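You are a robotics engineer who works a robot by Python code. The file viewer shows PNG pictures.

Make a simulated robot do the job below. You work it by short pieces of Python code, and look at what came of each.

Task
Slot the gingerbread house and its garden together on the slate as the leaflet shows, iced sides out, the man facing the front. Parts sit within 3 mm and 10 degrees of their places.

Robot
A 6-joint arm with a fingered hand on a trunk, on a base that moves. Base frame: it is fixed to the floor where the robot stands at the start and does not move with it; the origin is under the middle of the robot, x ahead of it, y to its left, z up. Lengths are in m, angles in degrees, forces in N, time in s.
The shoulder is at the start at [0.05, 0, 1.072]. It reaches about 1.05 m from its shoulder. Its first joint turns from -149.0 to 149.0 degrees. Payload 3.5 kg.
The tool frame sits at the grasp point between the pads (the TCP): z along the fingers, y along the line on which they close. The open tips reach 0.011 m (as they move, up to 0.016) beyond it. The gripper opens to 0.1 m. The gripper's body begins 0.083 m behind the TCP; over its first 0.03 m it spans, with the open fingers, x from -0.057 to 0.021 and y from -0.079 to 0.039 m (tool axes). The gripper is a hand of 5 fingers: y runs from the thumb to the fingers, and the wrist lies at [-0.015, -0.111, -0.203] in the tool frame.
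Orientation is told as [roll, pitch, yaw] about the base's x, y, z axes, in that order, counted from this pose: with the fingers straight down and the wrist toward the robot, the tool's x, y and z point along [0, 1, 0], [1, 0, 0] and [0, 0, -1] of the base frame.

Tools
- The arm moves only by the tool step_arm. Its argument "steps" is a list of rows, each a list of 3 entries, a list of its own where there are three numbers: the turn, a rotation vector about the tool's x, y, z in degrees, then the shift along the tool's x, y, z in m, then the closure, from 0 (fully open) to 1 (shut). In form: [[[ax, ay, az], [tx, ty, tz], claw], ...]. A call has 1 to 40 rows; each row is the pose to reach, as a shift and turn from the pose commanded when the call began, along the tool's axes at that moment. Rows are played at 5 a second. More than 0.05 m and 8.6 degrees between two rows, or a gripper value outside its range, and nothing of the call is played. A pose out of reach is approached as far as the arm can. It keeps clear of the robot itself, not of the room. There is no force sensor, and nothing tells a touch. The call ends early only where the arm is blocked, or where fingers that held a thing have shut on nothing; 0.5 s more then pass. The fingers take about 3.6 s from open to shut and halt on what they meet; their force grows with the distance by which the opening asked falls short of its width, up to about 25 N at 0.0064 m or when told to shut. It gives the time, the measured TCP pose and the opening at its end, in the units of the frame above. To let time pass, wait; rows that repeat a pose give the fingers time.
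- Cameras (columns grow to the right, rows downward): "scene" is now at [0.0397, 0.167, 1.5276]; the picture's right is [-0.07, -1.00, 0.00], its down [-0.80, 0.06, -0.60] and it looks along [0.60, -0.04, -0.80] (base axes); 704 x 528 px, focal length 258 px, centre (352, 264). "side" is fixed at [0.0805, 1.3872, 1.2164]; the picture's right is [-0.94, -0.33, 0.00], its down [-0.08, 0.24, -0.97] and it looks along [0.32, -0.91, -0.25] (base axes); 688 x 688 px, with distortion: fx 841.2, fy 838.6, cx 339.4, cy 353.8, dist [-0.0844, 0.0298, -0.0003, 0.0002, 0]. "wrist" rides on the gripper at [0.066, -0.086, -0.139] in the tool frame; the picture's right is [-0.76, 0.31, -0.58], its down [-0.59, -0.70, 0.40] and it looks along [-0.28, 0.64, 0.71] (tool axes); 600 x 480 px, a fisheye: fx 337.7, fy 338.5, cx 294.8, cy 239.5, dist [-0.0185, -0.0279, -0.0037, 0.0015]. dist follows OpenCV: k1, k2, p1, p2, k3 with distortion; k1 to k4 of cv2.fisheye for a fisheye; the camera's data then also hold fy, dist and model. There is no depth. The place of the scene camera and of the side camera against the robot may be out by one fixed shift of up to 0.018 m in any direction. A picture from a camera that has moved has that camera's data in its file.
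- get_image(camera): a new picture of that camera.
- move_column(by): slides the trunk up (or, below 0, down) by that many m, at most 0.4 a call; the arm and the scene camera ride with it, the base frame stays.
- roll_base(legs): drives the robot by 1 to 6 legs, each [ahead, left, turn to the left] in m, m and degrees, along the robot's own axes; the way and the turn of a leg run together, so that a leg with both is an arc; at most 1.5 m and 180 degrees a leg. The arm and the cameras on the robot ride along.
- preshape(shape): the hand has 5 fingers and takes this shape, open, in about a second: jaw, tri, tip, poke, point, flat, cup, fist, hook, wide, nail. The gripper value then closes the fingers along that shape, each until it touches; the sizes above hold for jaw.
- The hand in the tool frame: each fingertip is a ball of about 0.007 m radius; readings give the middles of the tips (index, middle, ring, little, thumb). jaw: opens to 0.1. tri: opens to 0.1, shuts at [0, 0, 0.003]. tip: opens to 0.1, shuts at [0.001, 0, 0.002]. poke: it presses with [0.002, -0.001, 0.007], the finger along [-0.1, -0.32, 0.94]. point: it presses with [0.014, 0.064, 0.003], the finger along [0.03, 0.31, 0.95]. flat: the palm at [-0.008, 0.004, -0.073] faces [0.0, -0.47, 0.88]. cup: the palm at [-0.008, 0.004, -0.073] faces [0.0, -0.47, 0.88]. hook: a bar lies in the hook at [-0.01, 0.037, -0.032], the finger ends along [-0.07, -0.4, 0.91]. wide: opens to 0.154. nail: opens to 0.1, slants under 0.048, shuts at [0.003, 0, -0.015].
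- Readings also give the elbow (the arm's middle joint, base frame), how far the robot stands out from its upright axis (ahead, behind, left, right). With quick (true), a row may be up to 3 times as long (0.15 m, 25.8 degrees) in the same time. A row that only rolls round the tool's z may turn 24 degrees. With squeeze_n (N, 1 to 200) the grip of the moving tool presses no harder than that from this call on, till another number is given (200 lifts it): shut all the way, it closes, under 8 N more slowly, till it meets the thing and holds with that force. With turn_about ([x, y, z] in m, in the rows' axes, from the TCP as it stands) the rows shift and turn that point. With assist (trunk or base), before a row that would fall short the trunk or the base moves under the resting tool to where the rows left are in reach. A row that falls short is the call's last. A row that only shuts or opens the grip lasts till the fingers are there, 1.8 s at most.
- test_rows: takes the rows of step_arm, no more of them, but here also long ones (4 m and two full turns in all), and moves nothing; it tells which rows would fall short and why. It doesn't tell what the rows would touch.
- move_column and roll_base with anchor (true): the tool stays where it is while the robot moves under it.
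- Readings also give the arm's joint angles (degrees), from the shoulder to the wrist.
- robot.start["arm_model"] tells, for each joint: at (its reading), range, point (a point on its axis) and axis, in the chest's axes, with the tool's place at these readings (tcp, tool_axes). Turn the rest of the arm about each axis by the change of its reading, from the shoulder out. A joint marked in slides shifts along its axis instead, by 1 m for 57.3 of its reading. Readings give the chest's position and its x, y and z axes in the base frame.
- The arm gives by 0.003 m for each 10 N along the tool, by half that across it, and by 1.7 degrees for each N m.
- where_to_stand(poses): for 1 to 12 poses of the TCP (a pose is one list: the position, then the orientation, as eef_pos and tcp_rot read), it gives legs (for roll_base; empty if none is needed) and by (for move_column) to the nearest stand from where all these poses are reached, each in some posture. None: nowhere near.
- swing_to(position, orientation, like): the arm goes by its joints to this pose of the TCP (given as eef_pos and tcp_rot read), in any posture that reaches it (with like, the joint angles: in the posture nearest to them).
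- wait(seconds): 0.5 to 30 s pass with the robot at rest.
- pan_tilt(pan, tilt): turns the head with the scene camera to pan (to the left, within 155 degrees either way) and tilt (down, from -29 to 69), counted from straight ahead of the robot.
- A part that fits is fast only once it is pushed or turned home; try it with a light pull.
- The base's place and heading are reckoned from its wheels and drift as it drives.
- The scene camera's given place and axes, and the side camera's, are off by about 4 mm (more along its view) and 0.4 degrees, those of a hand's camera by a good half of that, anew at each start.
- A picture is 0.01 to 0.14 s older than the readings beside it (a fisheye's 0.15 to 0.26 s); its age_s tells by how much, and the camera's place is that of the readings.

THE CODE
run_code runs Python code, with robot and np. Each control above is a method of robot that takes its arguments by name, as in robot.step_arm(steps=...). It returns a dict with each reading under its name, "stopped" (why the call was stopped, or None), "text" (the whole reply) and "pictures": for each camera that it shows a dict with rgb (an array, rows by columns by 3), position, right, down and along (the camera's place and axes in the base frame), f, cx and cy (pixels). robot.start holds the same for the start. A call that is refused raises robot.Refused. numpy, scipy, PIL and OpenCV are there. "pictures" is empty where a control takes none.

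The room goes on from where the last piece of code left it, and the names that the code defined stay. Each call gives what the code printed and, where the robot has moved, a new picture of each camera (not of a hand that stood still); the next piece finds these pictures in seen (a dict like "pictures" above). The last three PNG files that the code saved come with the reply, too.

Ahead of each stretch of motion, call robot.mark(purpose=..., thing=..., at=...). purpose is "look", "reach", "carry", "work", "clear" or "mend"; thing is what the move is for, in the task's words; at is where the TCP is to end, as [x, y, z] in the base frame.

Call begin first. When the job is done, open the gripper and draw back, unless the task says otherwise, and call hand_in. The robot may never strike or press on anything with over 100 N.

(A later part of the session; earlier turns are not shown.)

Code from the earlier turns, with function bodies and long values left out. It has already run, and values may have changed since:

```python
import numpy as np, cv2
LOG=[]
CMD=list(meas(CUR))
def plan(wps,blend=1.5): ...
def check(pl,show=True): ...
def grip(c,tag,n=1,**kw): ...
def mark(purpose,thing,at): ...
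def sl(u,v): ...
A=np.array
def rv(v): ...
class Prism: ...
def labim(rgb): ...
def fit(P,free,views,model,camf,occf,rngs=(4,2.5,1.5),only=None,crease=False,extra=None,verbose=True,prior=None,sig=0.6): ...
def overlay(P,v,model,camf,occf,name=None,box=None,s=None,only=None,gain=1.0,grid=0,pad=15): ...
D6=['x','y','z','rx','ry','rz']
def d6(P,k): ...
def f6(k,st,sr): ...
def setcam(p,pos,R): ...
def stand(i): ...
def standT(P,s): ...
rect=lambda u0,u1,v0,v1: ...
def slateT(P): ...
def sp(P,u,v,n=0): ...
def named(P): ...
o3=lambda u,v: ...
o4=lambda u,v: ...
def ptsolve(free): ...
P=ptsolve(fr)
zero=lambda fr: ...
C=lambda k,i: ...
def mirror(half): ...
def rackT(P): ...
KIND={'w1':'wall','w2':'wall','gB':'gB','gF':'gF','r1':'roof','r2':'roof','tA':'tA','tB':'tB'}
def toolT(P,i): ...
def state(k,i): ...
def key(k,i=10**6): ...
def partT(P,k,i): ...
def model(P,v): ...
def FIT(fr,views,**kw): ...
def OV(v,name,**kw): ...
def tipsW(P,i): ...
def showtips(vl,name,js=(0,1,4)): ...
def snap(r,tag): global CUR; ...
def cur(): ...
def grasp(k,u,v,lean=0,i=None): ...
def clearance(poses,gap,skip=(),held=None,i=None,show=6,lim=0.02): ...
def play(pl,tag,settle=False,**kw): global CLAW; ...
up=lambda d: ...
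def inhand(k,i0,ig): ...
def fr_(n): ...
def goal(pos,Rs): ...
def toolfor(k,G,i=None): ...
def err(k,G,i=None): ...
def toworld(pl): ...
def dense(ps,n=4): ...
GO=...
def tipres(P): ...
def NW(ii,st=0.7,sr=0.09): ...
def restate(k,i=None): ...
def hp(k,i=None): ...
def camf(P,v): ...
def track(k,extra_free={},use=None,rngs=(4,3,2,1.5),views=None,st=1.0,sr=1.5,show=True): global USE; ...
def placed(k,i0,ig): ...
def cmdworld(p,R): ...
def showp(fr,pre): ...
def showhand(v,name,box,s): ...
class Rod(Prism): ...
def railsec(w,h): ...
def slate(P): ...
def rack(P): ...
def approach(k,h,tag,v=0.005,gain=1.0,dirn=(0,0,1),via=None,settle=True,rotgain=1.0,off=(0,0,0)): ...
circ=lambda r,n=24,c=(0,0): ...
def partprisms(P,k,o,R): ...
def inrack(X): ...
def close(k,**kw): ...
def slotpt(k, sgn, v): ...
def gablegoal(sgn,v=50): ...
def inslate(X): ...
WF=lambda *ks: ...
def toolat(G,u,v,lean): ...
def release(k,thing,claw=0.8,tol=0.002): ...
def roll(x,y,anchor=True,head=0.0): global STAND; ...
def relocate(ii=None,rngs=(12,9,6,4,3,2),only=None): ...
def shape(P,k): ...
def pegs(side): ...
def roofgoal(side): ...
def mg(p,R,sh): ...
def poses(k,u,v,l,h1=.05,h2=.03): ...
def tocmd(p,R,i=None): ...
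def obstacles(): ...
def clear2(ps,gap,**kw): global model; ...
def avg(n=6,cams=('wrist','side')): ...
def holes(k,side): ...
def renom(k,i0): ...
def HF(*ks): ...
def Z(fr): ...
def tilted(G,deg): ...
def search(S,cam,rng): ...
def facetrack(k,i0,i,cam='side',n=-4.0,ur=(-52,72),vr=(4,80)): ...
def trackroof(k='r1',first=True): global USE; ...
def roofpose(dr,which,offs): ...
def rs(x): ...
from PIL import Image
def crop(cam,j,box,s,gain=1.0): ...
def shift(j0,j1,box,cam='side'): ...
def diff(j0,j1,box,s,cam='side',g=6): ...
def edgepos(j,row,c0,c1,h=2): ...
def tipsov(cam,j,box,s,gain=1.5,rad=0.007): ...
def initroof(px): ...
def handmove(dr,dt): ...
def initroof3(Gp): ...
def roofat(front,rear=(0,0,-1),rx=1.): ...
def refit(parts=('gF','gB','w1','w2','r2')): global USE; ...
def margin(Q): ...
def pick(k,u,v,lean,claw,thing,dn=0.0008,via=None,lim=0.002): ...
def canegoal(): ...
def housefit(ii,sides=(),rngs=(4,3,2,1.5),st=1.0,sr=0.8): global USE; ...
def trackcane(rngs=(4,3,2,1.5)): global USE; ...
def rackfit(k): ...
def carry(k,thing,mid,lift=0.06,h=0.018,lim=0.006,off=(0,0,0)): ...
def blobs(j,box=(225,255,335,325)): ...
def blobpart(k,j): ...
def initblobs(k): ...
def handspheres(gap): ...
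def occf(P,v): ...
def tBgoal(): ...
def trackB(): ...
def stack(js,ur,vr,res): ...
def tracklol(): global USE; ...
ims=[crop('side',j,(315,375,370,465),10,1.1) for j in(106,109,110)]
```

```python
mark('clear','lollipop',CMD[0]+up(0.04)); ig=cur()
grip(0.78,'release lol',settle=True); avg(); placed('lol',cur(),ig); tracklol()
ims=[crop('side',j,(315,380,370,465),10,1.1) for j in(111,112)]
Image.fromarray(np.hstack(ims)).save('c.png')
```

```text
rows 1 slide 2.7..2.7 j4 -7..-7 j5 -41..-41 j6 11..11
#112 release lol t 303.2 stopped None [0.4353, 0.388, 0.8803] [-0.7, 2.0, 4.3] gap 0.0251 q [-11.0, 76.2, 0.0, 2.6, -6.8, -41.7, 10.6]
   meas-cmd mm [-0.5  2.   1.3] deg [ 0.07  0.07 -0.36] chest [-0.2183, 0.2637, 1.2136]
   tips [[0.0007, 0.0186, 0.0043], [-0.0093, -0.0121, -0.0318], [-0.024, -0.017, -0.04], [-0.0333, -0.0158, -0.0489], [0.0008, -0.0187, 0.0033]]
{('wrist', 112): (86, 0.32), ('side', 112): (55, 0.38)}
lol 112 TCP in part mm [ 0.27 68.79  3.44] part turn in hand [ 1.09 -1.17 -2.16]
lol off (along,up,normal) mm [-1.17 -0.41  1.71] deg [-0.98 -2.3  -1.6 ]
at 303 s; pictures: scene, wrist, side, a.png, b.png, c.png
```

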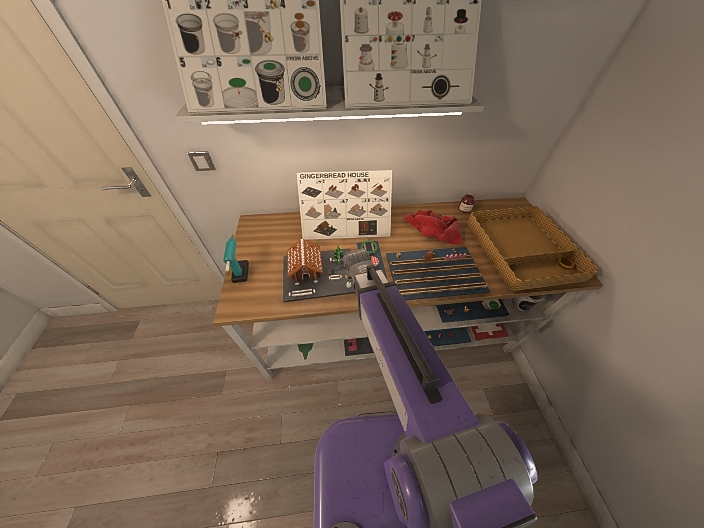

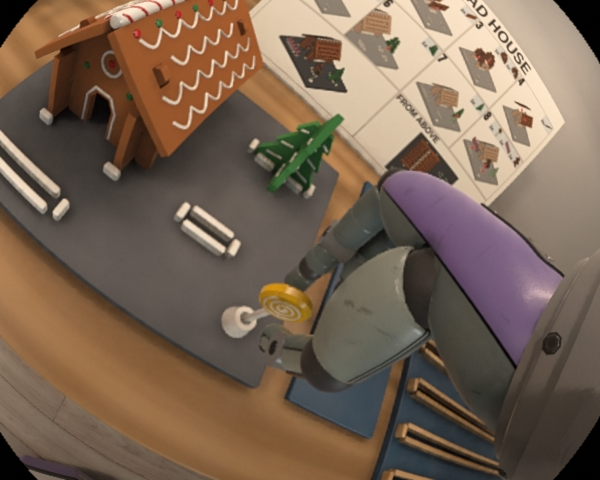

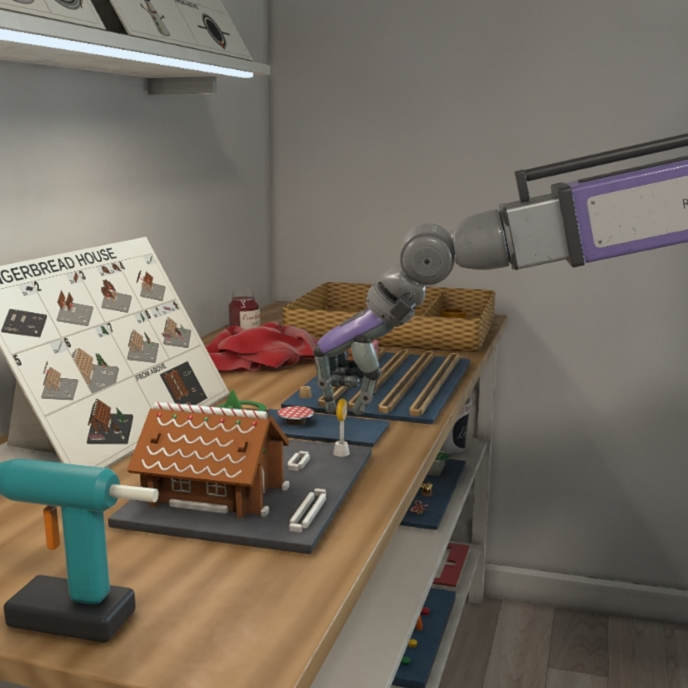

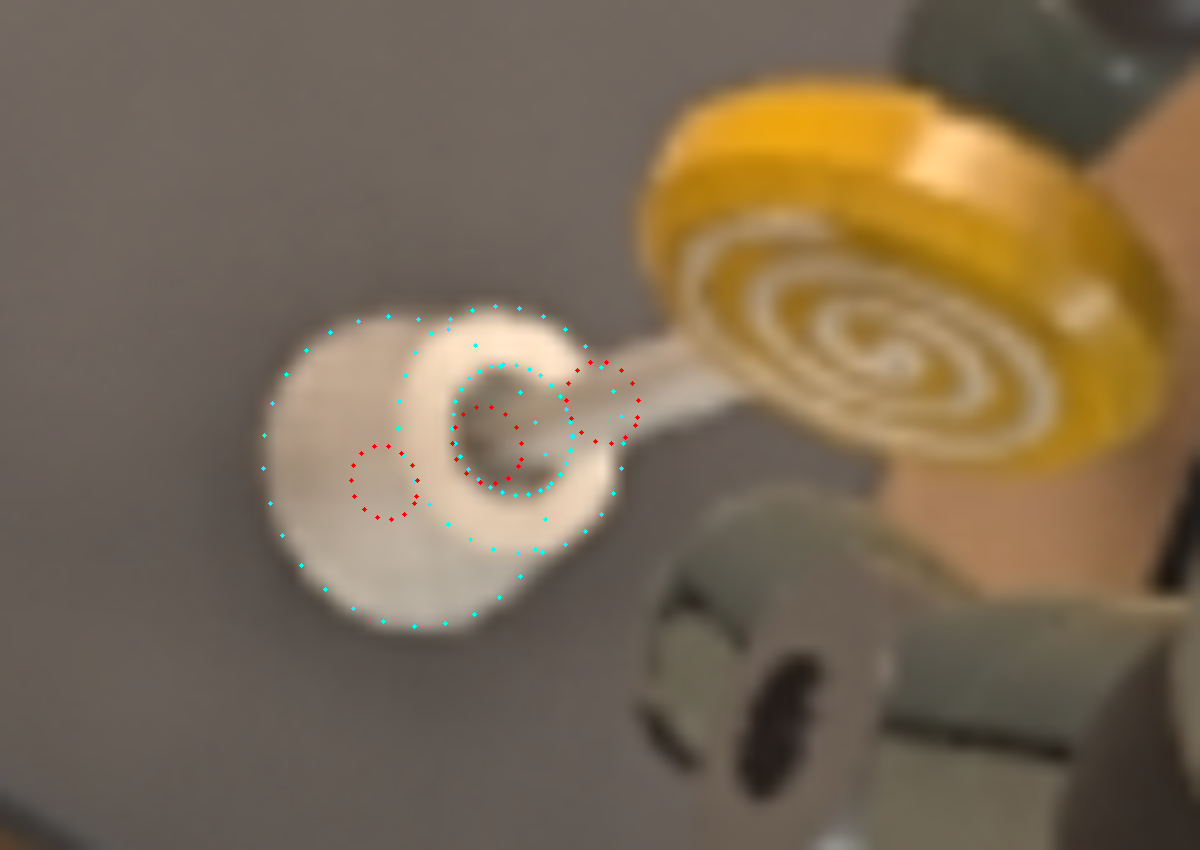

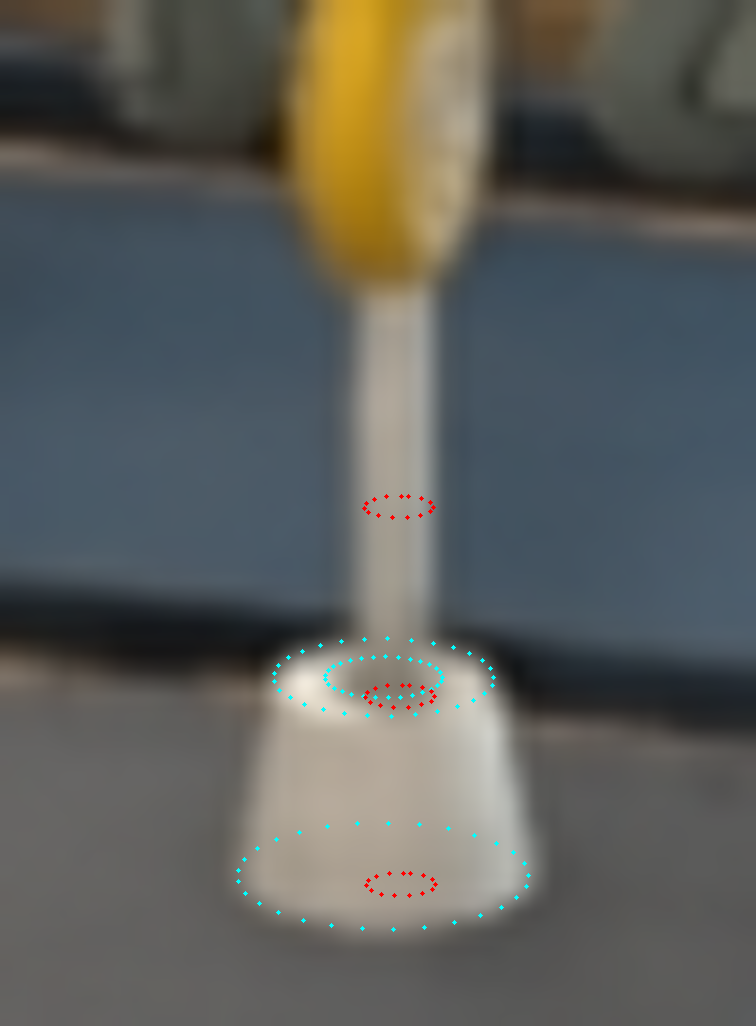

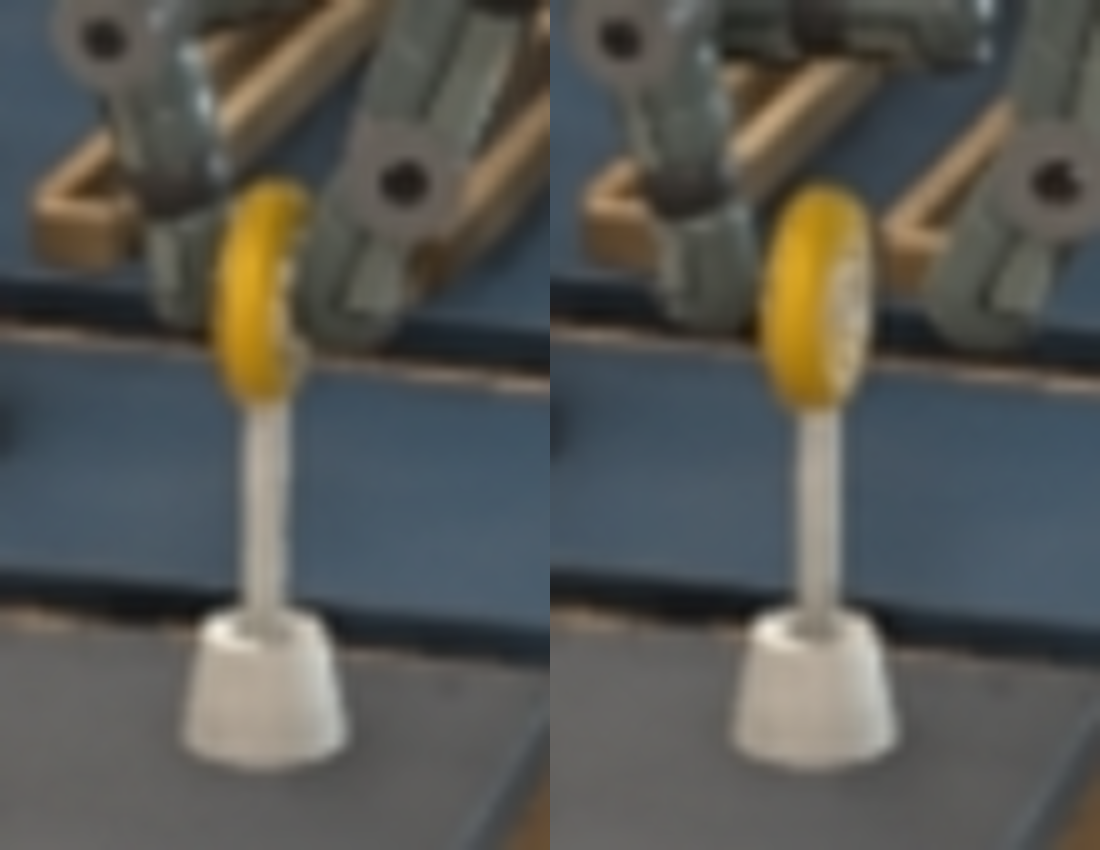

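```python
print({k:round(v,2) for k,v in P.items() if k.startswith(('fence','F.','f.','man','M.','m.'))})
print(KIND)
pg,Rgp=grasp('fence',0.4,25,0);p,R=tocmd(pg,Rgp);print(pg,p)
p0=CMD[0].copy()
pl=plan([(p0+up(.02),None,0.012),(p0+up(.05),None,0.025),((p0+p)/2*[1,1,0]+[0,0,0.95],None,0.045),(p+up(.075),R,0.045),(p+up(.035),R,0.02)],1.8);print(check(pl))
clear2(dense(toworld(pl)),0.025)
```

```text
{'M.u': 65.3, 'M.v': -39.8, 'M.s': 45.2, 'M.l': 35.36, 'F.u': -75.24, 'F.v': -95.04, 'F.s': 97.8, 'F.l': 78.2, 'm.f': 18.5, 'f.a': 16.57, 'f.b': 27.96, 'f.c': 33.94, 'f.w': 9.59, 'man@0.x': 0.17, 'man@0.z': 0.36, 'man@0.y': 0.27, 'fence@0.x': -0.03, 'fence@0.z': -0.13}
{'w1': 'wall', 'w2': 'wall', 'gB': 'gB', 'gF': 'gF', 'r1': 'roof', 'r2': 'roof', 'tA': 'tA', 'tB': 'tB', 'man': 'man', 'fence': 'fence', 'lol': 'lol', 'cane': 'cane'}
[ 0.5511 -0.0969  0.8349] [ 0.555  -0.0898  0.8335]
rows 18 slide 2.2..14.3 j4 -7..26 j5 -52..-42 j6 -46..10
True
clearance mm: ['finger-lol 6.1 @3', 'thumb-lol 12.7 @0', 'rest-lol 14.9 @0']
at 303 s; pictures: none, as the robot has not moved
```

```python
mark('reach','fence',pg)
play(pl,'over fence',settle=True);avg();rackfit('fence')
ims=[crop('side',j,(315,380,370,465),10,1.1) for j in(112,113)]
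Image.fromarray(np.hstack(ims)).save('c.png')
```

```text
rows 18 slide 2.2..14.3 j4 -7..26 j5 -52..-42 j6 -46..10
#113 over fence t 308.3 stopped None [0.5534, -0.089, 0.8691] [-0.4, -0.1, 2.9] gap 0.0251 q [31.8, 78.9, 0.0, 14.2, 25.9, -49.8, -46.0]
   meas-cmd mm [-1.6  0.8  0.6] deg [-0.18  0.05 -0.11] chest [-0.2172, 0.2636, 1.2135]
{('wrist', 113): (1541, 0.22)}
nw113.x=1.53(0.14)  nw113.y=0.86(0.20)  nw113.z=-0.37(0.10)  nw113.rx=-0.05(0.04)  nw113.ry=0.03(0.04)  nw113.rz=-0.06(0.03)  fence@0.x=-0.36(0.11)  fence@0.z=0.34(0.24)  fence@0.rx=-0.48(0.53)  fence@0.ry=0.28(0.28)
fence 113 TCP in part mm [ 0.04 58.46  0.45] part turn in hand [-0.45  0.32 -0.38]
at 308 s; pictures: scene, wrist, side, a.png, c.png
```

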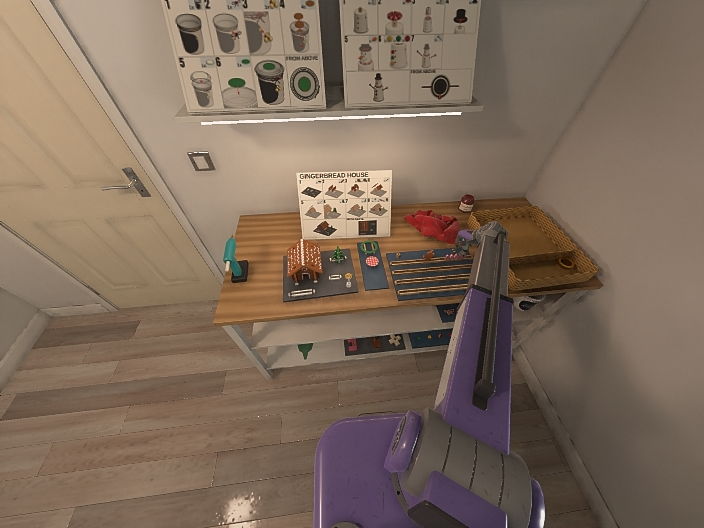

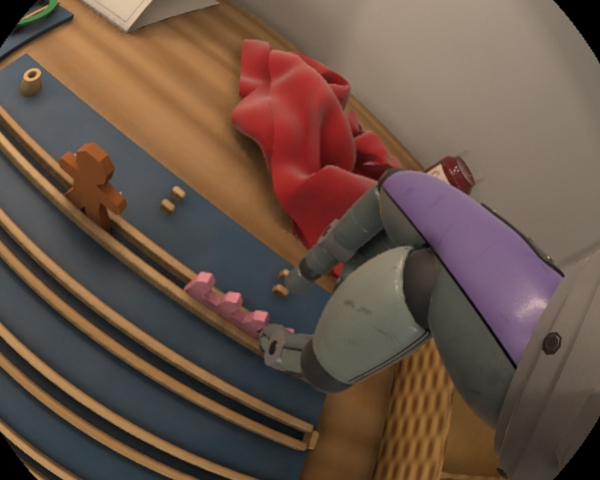

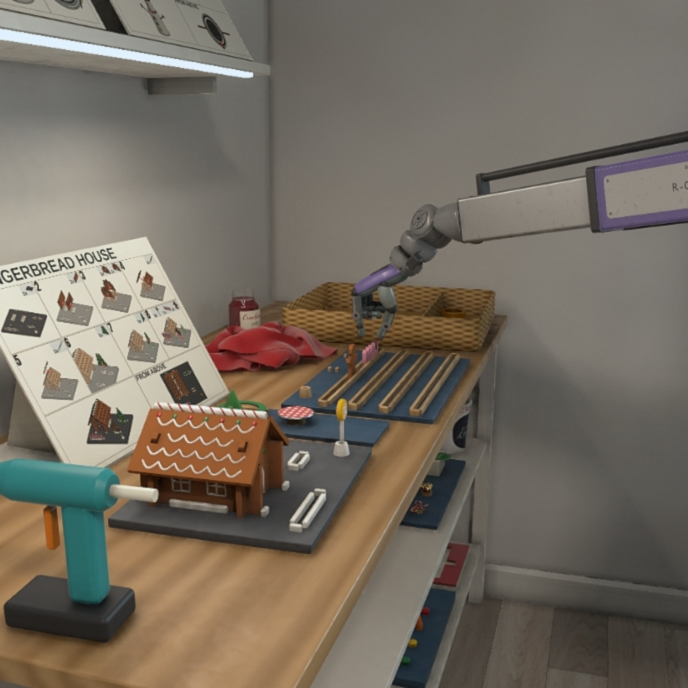

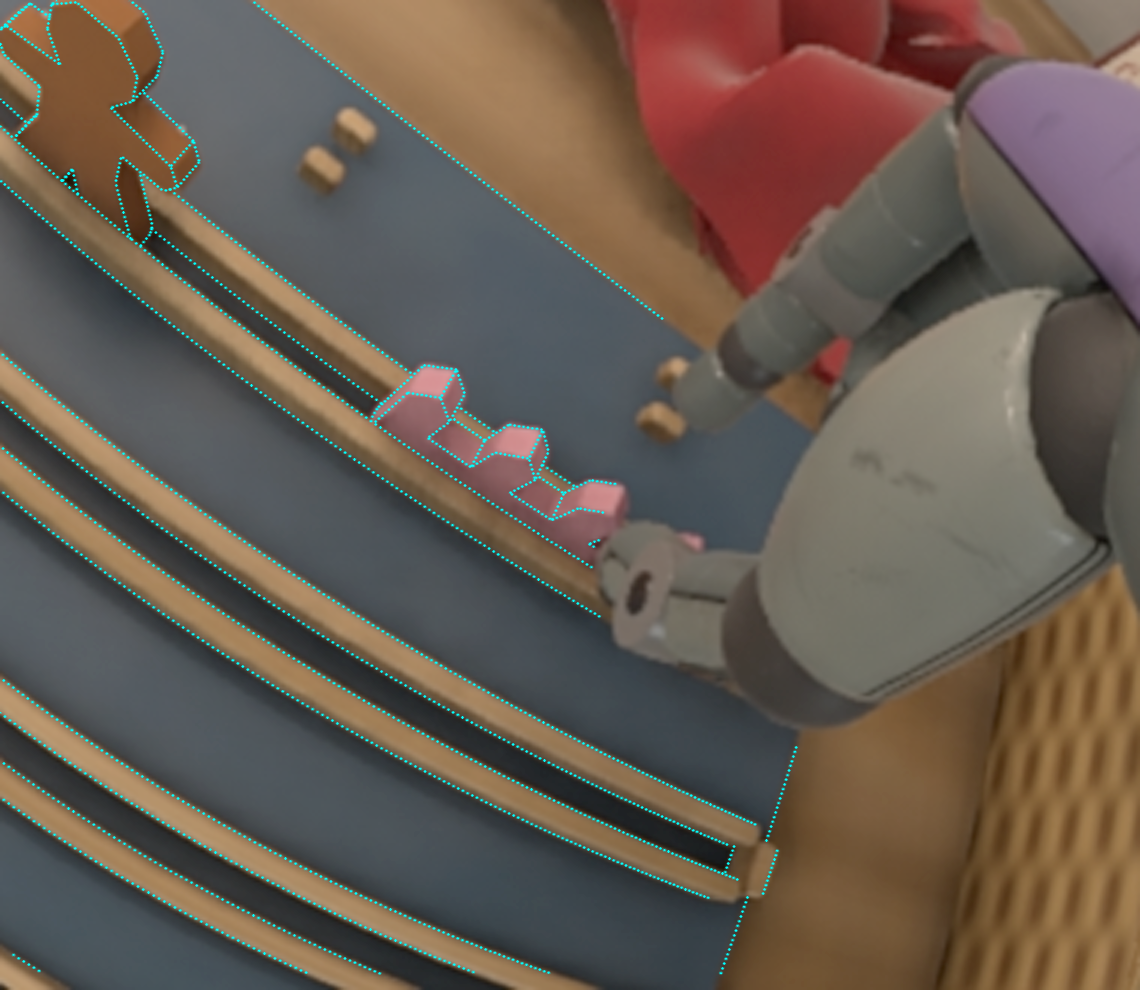

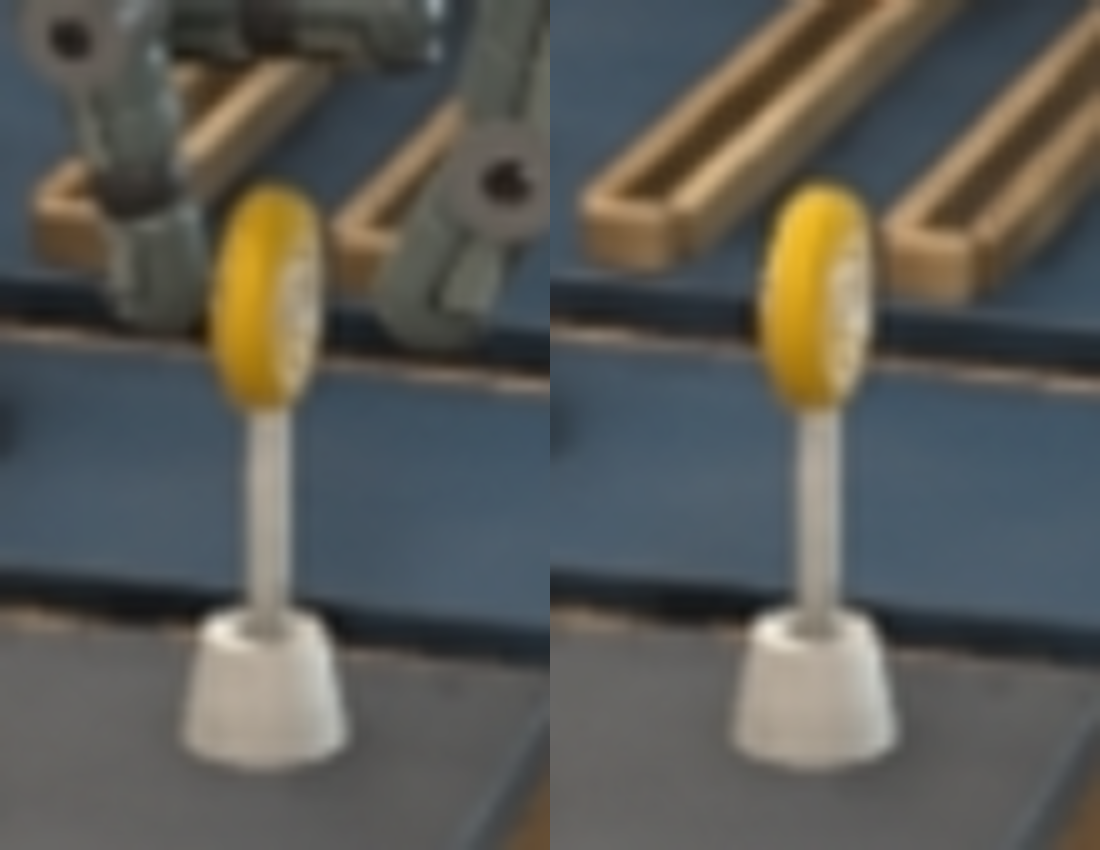

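```python
pick('fence',0.5,25.3,0,0.78,'fence',dn=-0.0015,via=up(.015),lim=0.001);avg()
OV(('wrist',cur()),'a.png',box=(170,230,370,400),s=6,gain=1.3)
```

```text
clearance mm: ['finger-fence 5.3 @8', 'finger-K 6.6 @12', 'thumb-fence 7.6 @5', 'thumb-K 8.0 @12', 'rest-fence 12.7 @12']
rows 4 slide 14.4..14.8 j4 27..27 j5 -50..-48 j6 -48..-47
#114 at fence t 310.0 stopped None [0.553, -0.0876, 0.8347] [0.1, 0.1, 3.4] gap 0.0251 q [32.0, 76.4, 0.0, 14.7, 27.6, -48.2, -48.2]
   meas-cmd mm [-0.7  2.7 -0.7] deg [-0.05 -0.19  0.07] chest [-0.2172, 0.2636, 1.2135]
{('wrist', 114): (1607, 0.25)}
fence 114 TCP in part mm [ 0.17 25.45  1.39] part turn in hand [-0.37 -0.2   0.12]
at 310 s; pictures: scene, wrist, side, a.png
```

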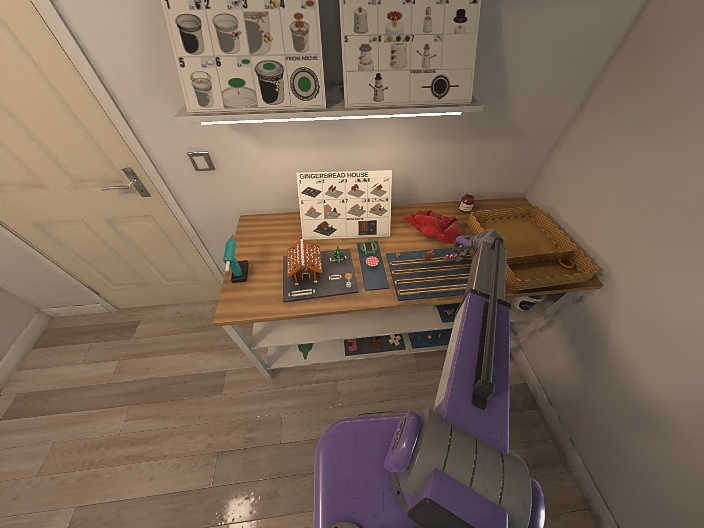

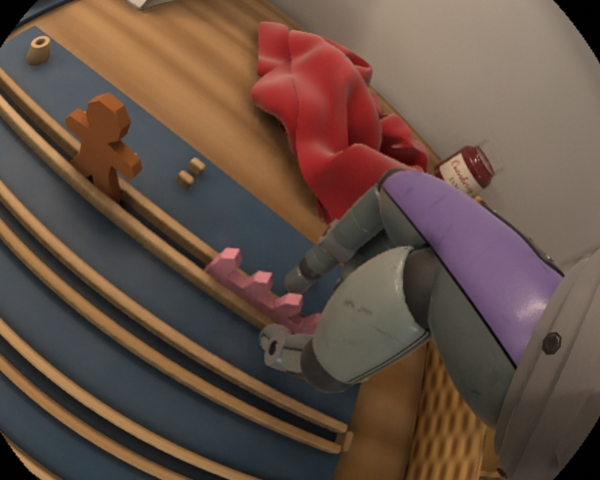

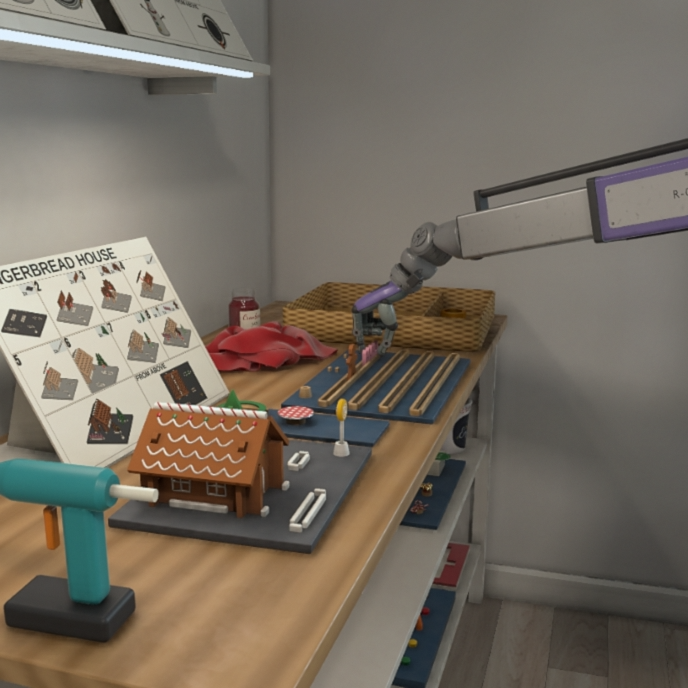

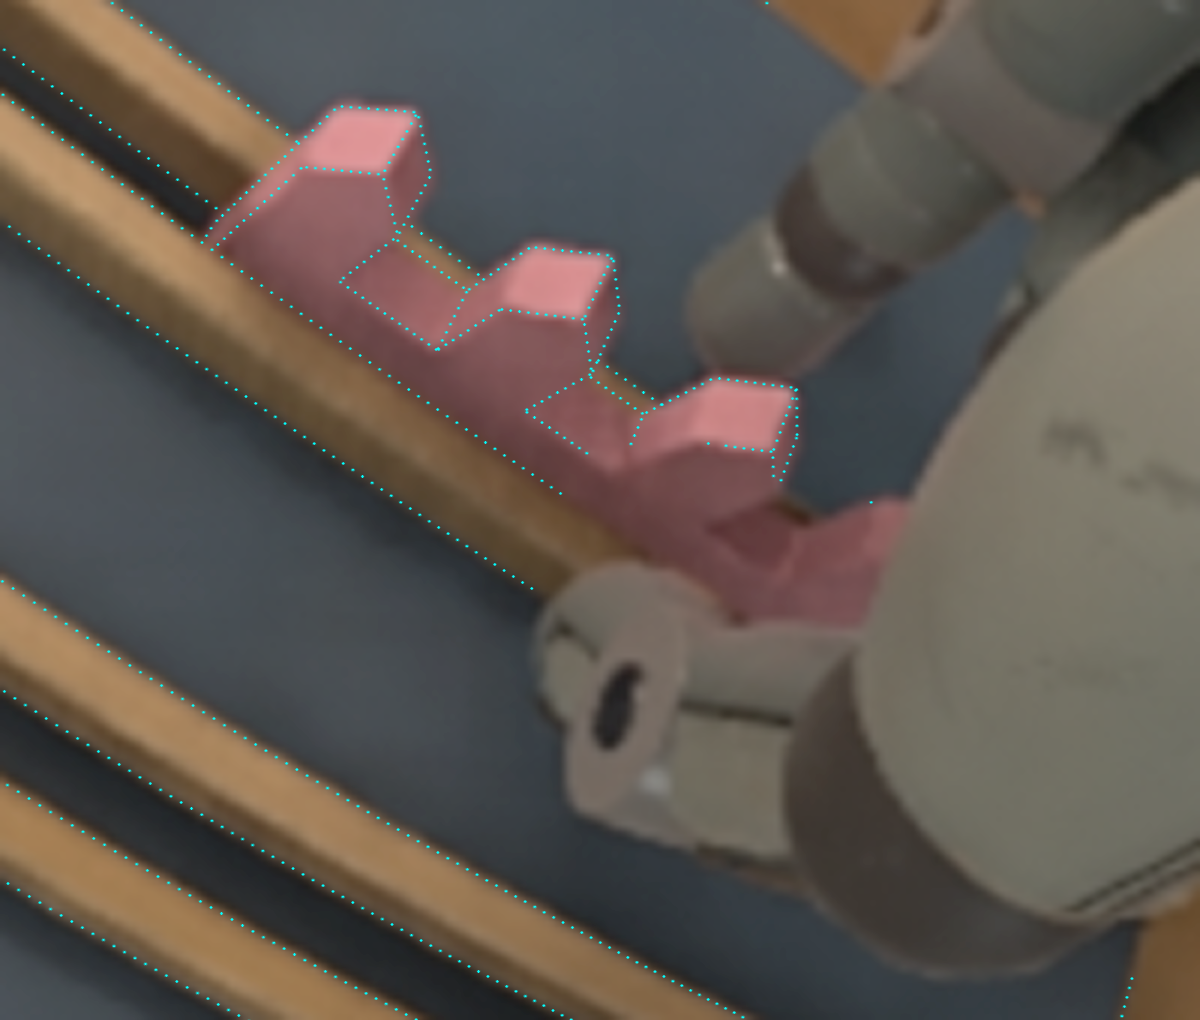

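```python
r=grip(1.0,'grip fence',n=3,squeeze_n=8,settle=True);avg();ig=cur();k='fence'
FIT({**NW([ig],2,0.1)},[('wrist',ig)],rngs=(5,3,2),crease=0.3,verbose='s',only=[q for q in list(KIND)+['K','S'] if q!=k]);inhand(k,ig,ig)
FIT(f6(key(k),0.7,1.5),[('wrist',ig)],only=[k],rngs=(5,3,2),crease=0.5);hp(k)
OV(('wrist',cur()),'a.png',box=(170,230,370,400),s=6,gain=1.3)
```

```text
rows 3 slide 14.8..14.8 j4 27..27 j5 -48..-48 j6 -48..-48
#115 grip fence t 313.3 stopped None [0.5529, -0.0877, 0.8348] [0.1, 0.1, 3.4] gap 0.0046 q [32.0, 76.4, 0.0, 14.7, 27.5, -48.2, -48.2]
   meas-cmd mm [-0.8  2.6 -0.6] deg [-0.05 -0.19  0.07] chest [-0.2173, 0.2636, 1.2135]
   tips [[0.001, 0.0116, 0.003], [-0.0092, -0.0116, -0.0382], [-0.0224, -0.0198, -0.0539], [-0.032, -0.0167, -0.0618], [0.001, -0.0057, 0.0034]]
{('wrist', 115): (1512, 0.24)}
{('wrist', 115): (134, 0.28)}
fence@115.x=-0.38(0.17)  fence@115.y=0.41(0.38)  fence@115.z=-1.27(0.30)  fence@115.rx=-0.73(0.51)  fence@115.ry=0.24(0.31)  fence@115.rz=-0.63(0.31)
fence 115 TCP in part mm [ 0.28 25.13  3.06] part turn in hand [-1.11  0.04 -0.52]
at 313 s; pictures: scene, wrist, side, a.png
```

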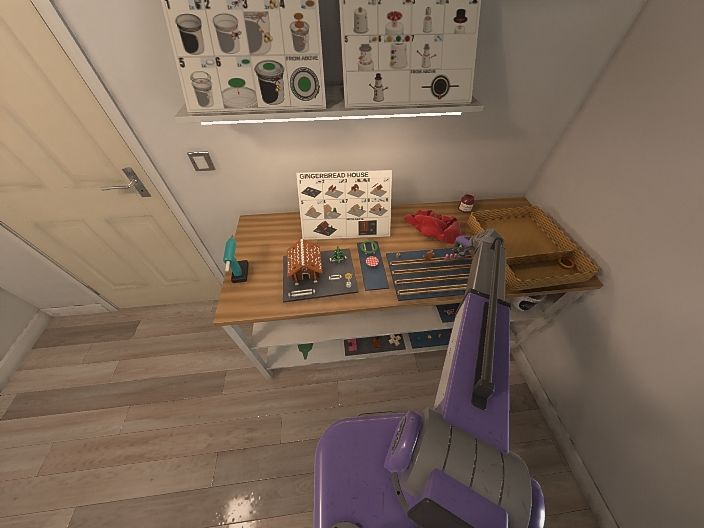

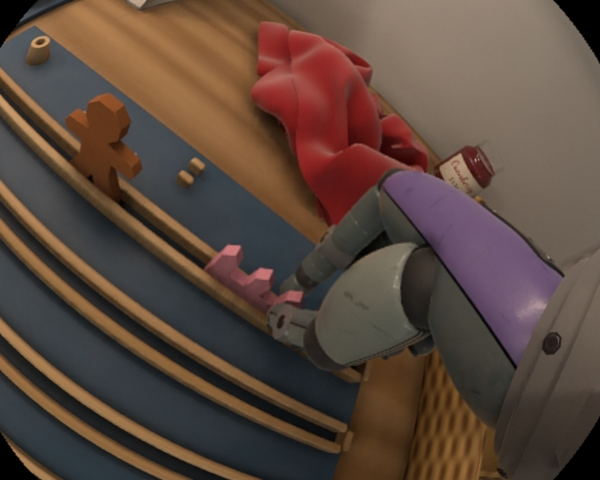

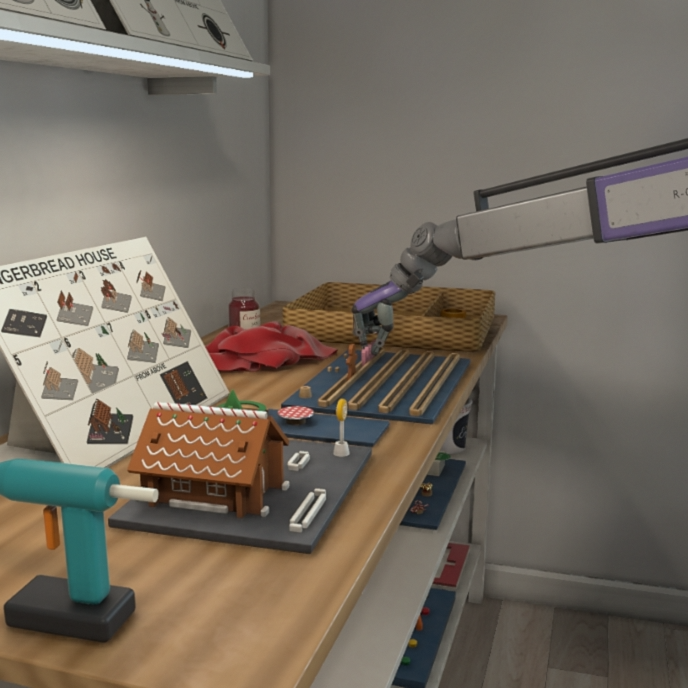

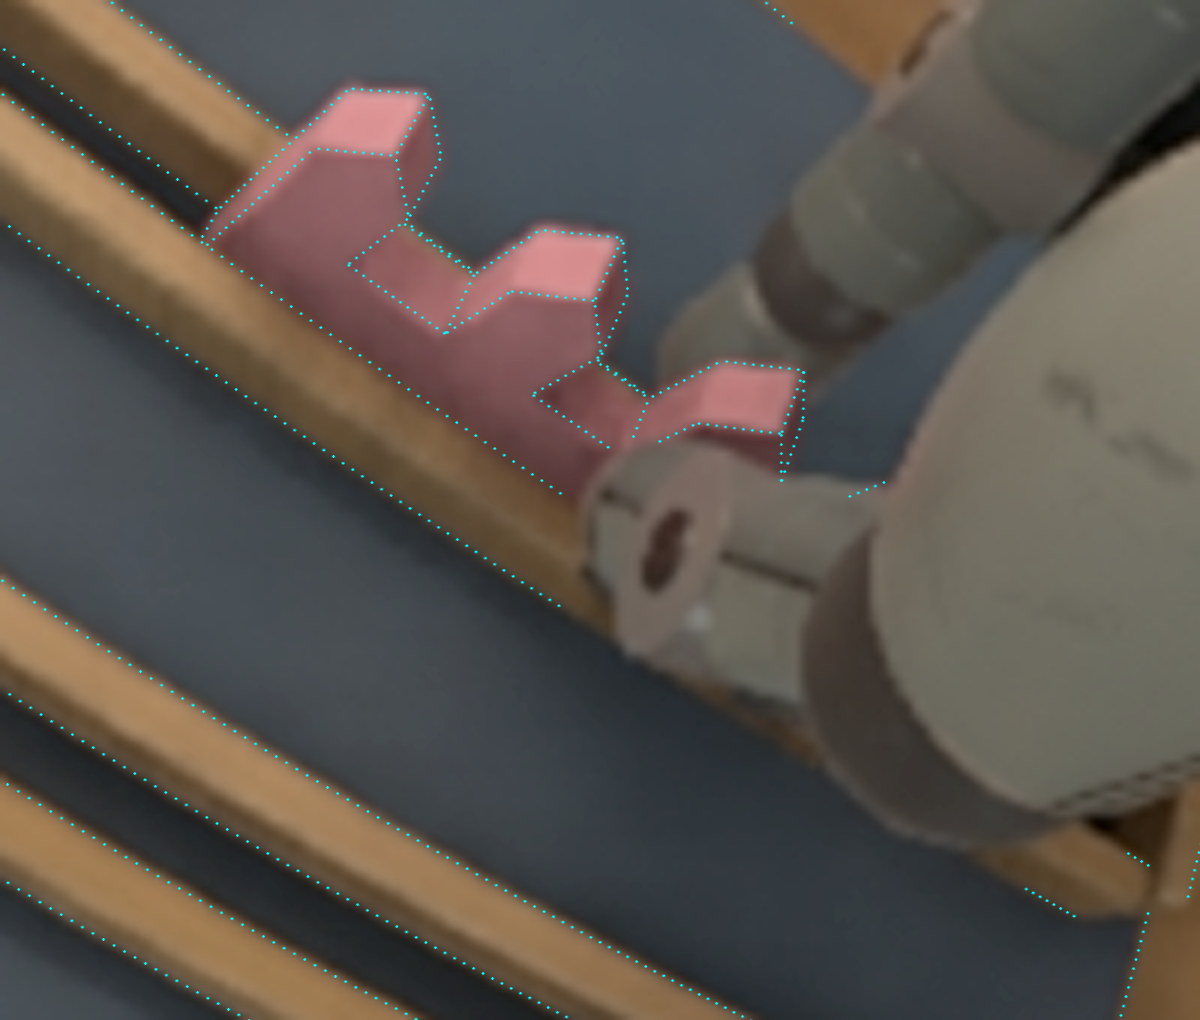

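```python
k='fence';G=GO[k]();pw,Rw=toolfor(k,G);p,R=tocmd(pw,Rw);p0=CMD[0].copy();print(pw,p)
bk=A([-0.001,0,0])
pl=plan([(p0+up(.015)+bk,None,0.006),(p0+up(.05)+bk,None,0.02),([0.51,0.02,0.94],None,0.04),([0.425,0.38,0.955],R,0.045),(p*[1,1,0]+[-0.004,-0.05,0.945],R,0.045),(p+up(.05)+[-0.003,0,0],R,0.035),(p+up(.018),R,0.015)],1.8);print(check(pl))
c=clear2(dense(toworld(pl)[3:]),0.007,held=k,lim=0.04);clear2([(pw,Rw)],0.007,skip=(k,),lim=0.04);clear2([(pw,Rw)],0.025,skip=(k,),lim=0.04)
```

```text
[0.4095 0.5695 0.8371] [0.4085 0.5745 0.837 ]
rows 26 slide 0.7..14.7 j4 -25..27 j5 -52..-42 j6 -48..40
True
clearance mm: ['part-S 9.8 @88', 'part-K 14.5 @0', 'rest-r1 15.5 @88', 'rest-r2 18.7 @88', 'finger-r1 20.4 @88', 'rest-cane 21.4 @88']
clearance mm: ['thumb-S 6.4 @0', 'finger-S 6.5 @0', 'rest-r1 15.0 @0', 'rest-r2 17.0 @0', 'finger-r1 18.8 @0', 'rest-cane 20.9 @0']
clearance mm: ['finger-S 9.0 @0', 'thumb-S 11.3 @0', 'rest-r1 15.0 @0', 'finger-r1 16.6 @0', 'rest-r2 17.0 @0', 'finger-w2 18.1 @0']
at 313 s; pictures: none, as the robot has not moved
```

```python
mark('carry','fence',pw)
play(pl,'fence over place',settle=True);avg();track('fence')
print(shift(115,116,(218,243,245,262),'wrist'))
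OV(('wrist',cur()),'a.png',box=(150,220,370,420),s=5,gain=1.3)
```

```text
rows 26 slide 0.7..14.7 j4 -25..27 j5 -52..-42 j6 -48..40
#116 fence over place t 320.0 stopped None [0.4079, 0.5761, 0.8556] [-0.1, -0.7, 5.4] gap 0.0042 q [-31.1, 74.1, 0.0, 5.0, -24.1, -41.8, 39.6]
   meas-cmd mm [-0.6  1.6  0.6] deg [ 0.34  0.26 -0.18] chest [-0.2181, 0.2645, 1.2133]
{('wrist', 116): (1078, 0.26), ('side', 116): (842, 0.32)}
   sd [0.13 0.27 0.16 0.24 0.21 0.3 ] nw [-0.19  0.43  0.89 -0.01  0.1   0.09]
fence 116 TCP in part mm [ 0.33 25.45  3.71] part turn in hand [-0.4   2.22 -1.03]
fence off (along,up,normal) mm [ 0.41 18.17 -1.27] deg [ 0.29  2.09 -0.69]
(0.881, array([-0.81,  1.73]))
at 320 s; pictures: scene, wrist, side, b.png, a.png
```

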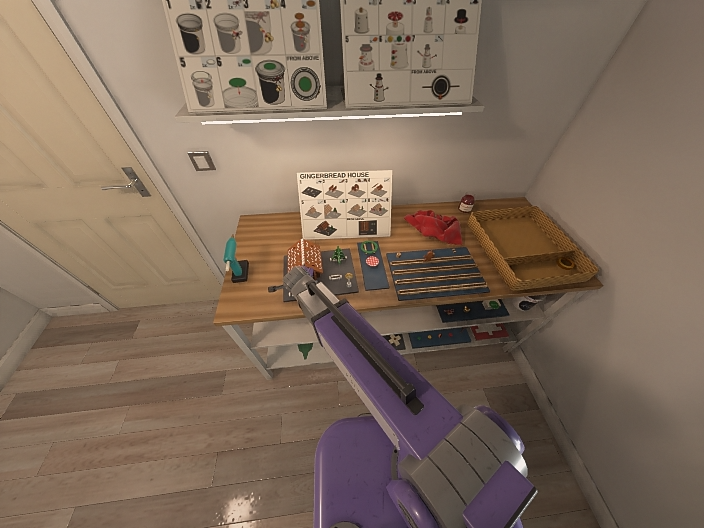

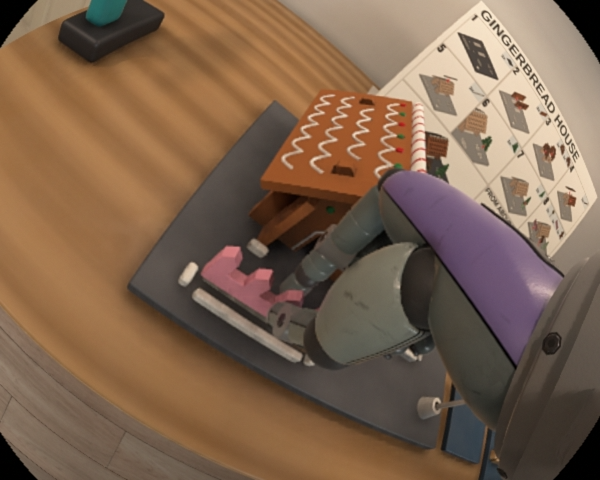

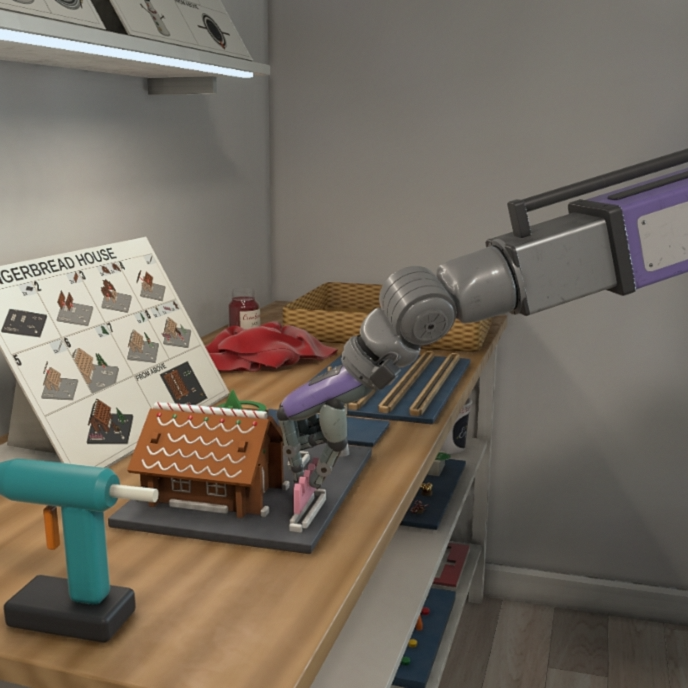

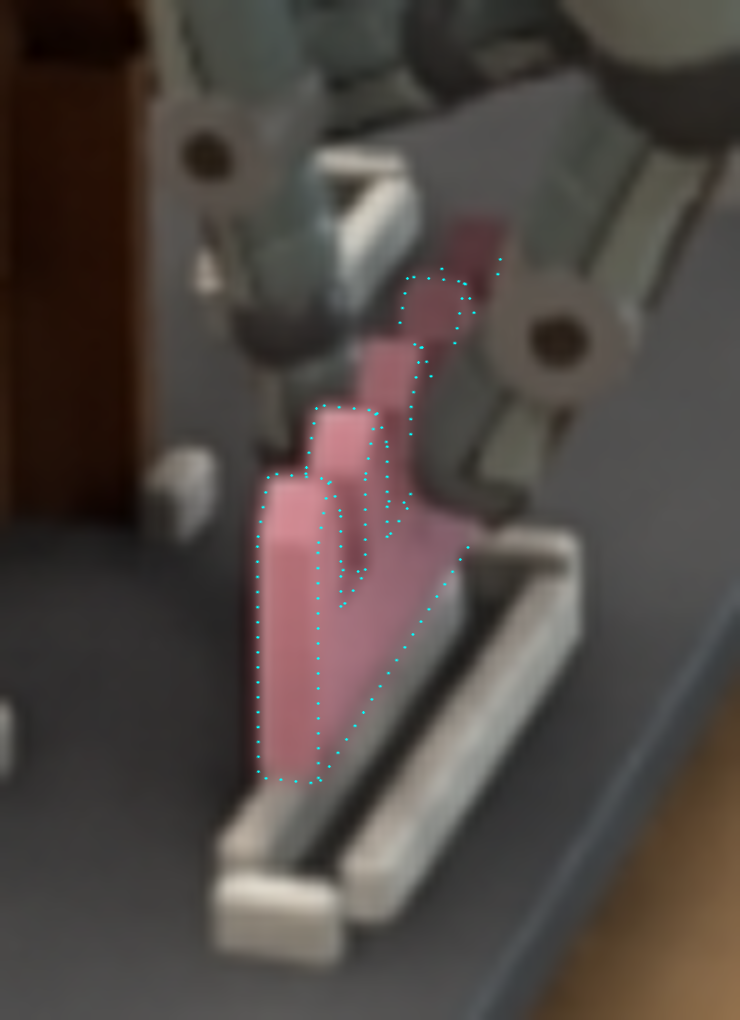

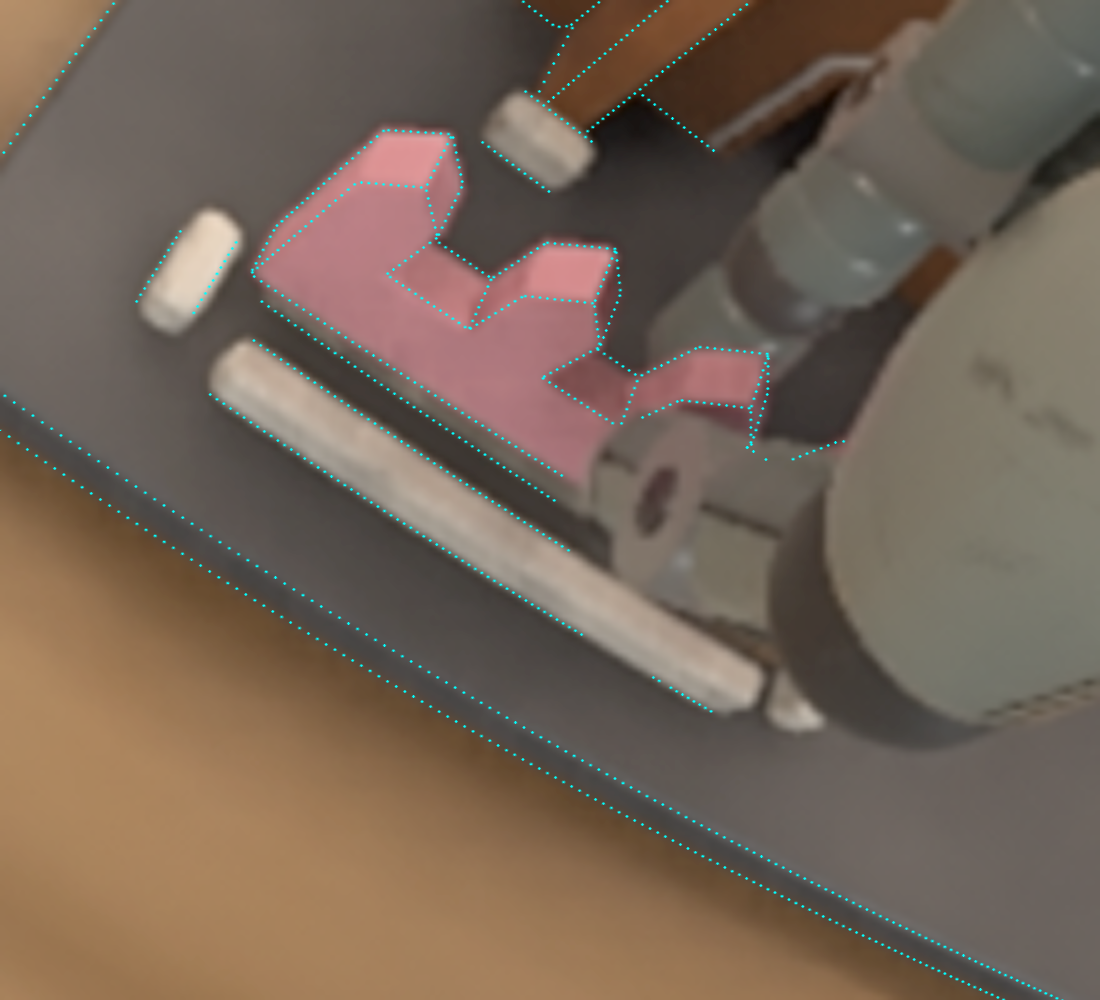

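```python
approach('fence',0.0085,'fence at rails',v=0.003,via=0.012);avg();track('fence')
print(shift(116,117,(218,247,240,262),'wrist'))
OV(('wrist',cur()),'a.png',box=(150,220,370,420),s=5,gain=1.3)
```

```text
rows 6 slide 5.0..5.3 j4 -27..-25 j5 -43..-42 j6 40..44
#117 fence at rails t 322.0 stopped None [0.4084, 0.5768, 0.846] [-0.8, -0.7, 3.6] gap 0.0042 q [-31.8, 73.3, 0.0, 5.3, -26.7, -42.6, 43.2]
   meas-cmd mm [1.2 1.6 0.7] deg [ 0.36 -0.03  0.1 ] chest [-0.2181, 0.2646, 1.2133]
{('wrist', 117): (1014, 0.26), ('side', 117): (805, 0.34)}
   sd [0.16 0.29 0.17 0.24 0.22 0.34] nw [ 0.17 -0.17  0.68  0.04  0.06 -0.01]
fence 117 TCP in part mm [ 0.3  25.53  3.74] part turn in hand [-0.58  2.24 -1.09]
fence off (along,up,normal) mm [-0.34  8.47 -1.04] deg [-0.03  0.29 -0.07]
(0.995, array([ 0.1 , -0.01]))
at 322 s; pictures: scene, wrist, side, b.png, a.png
```

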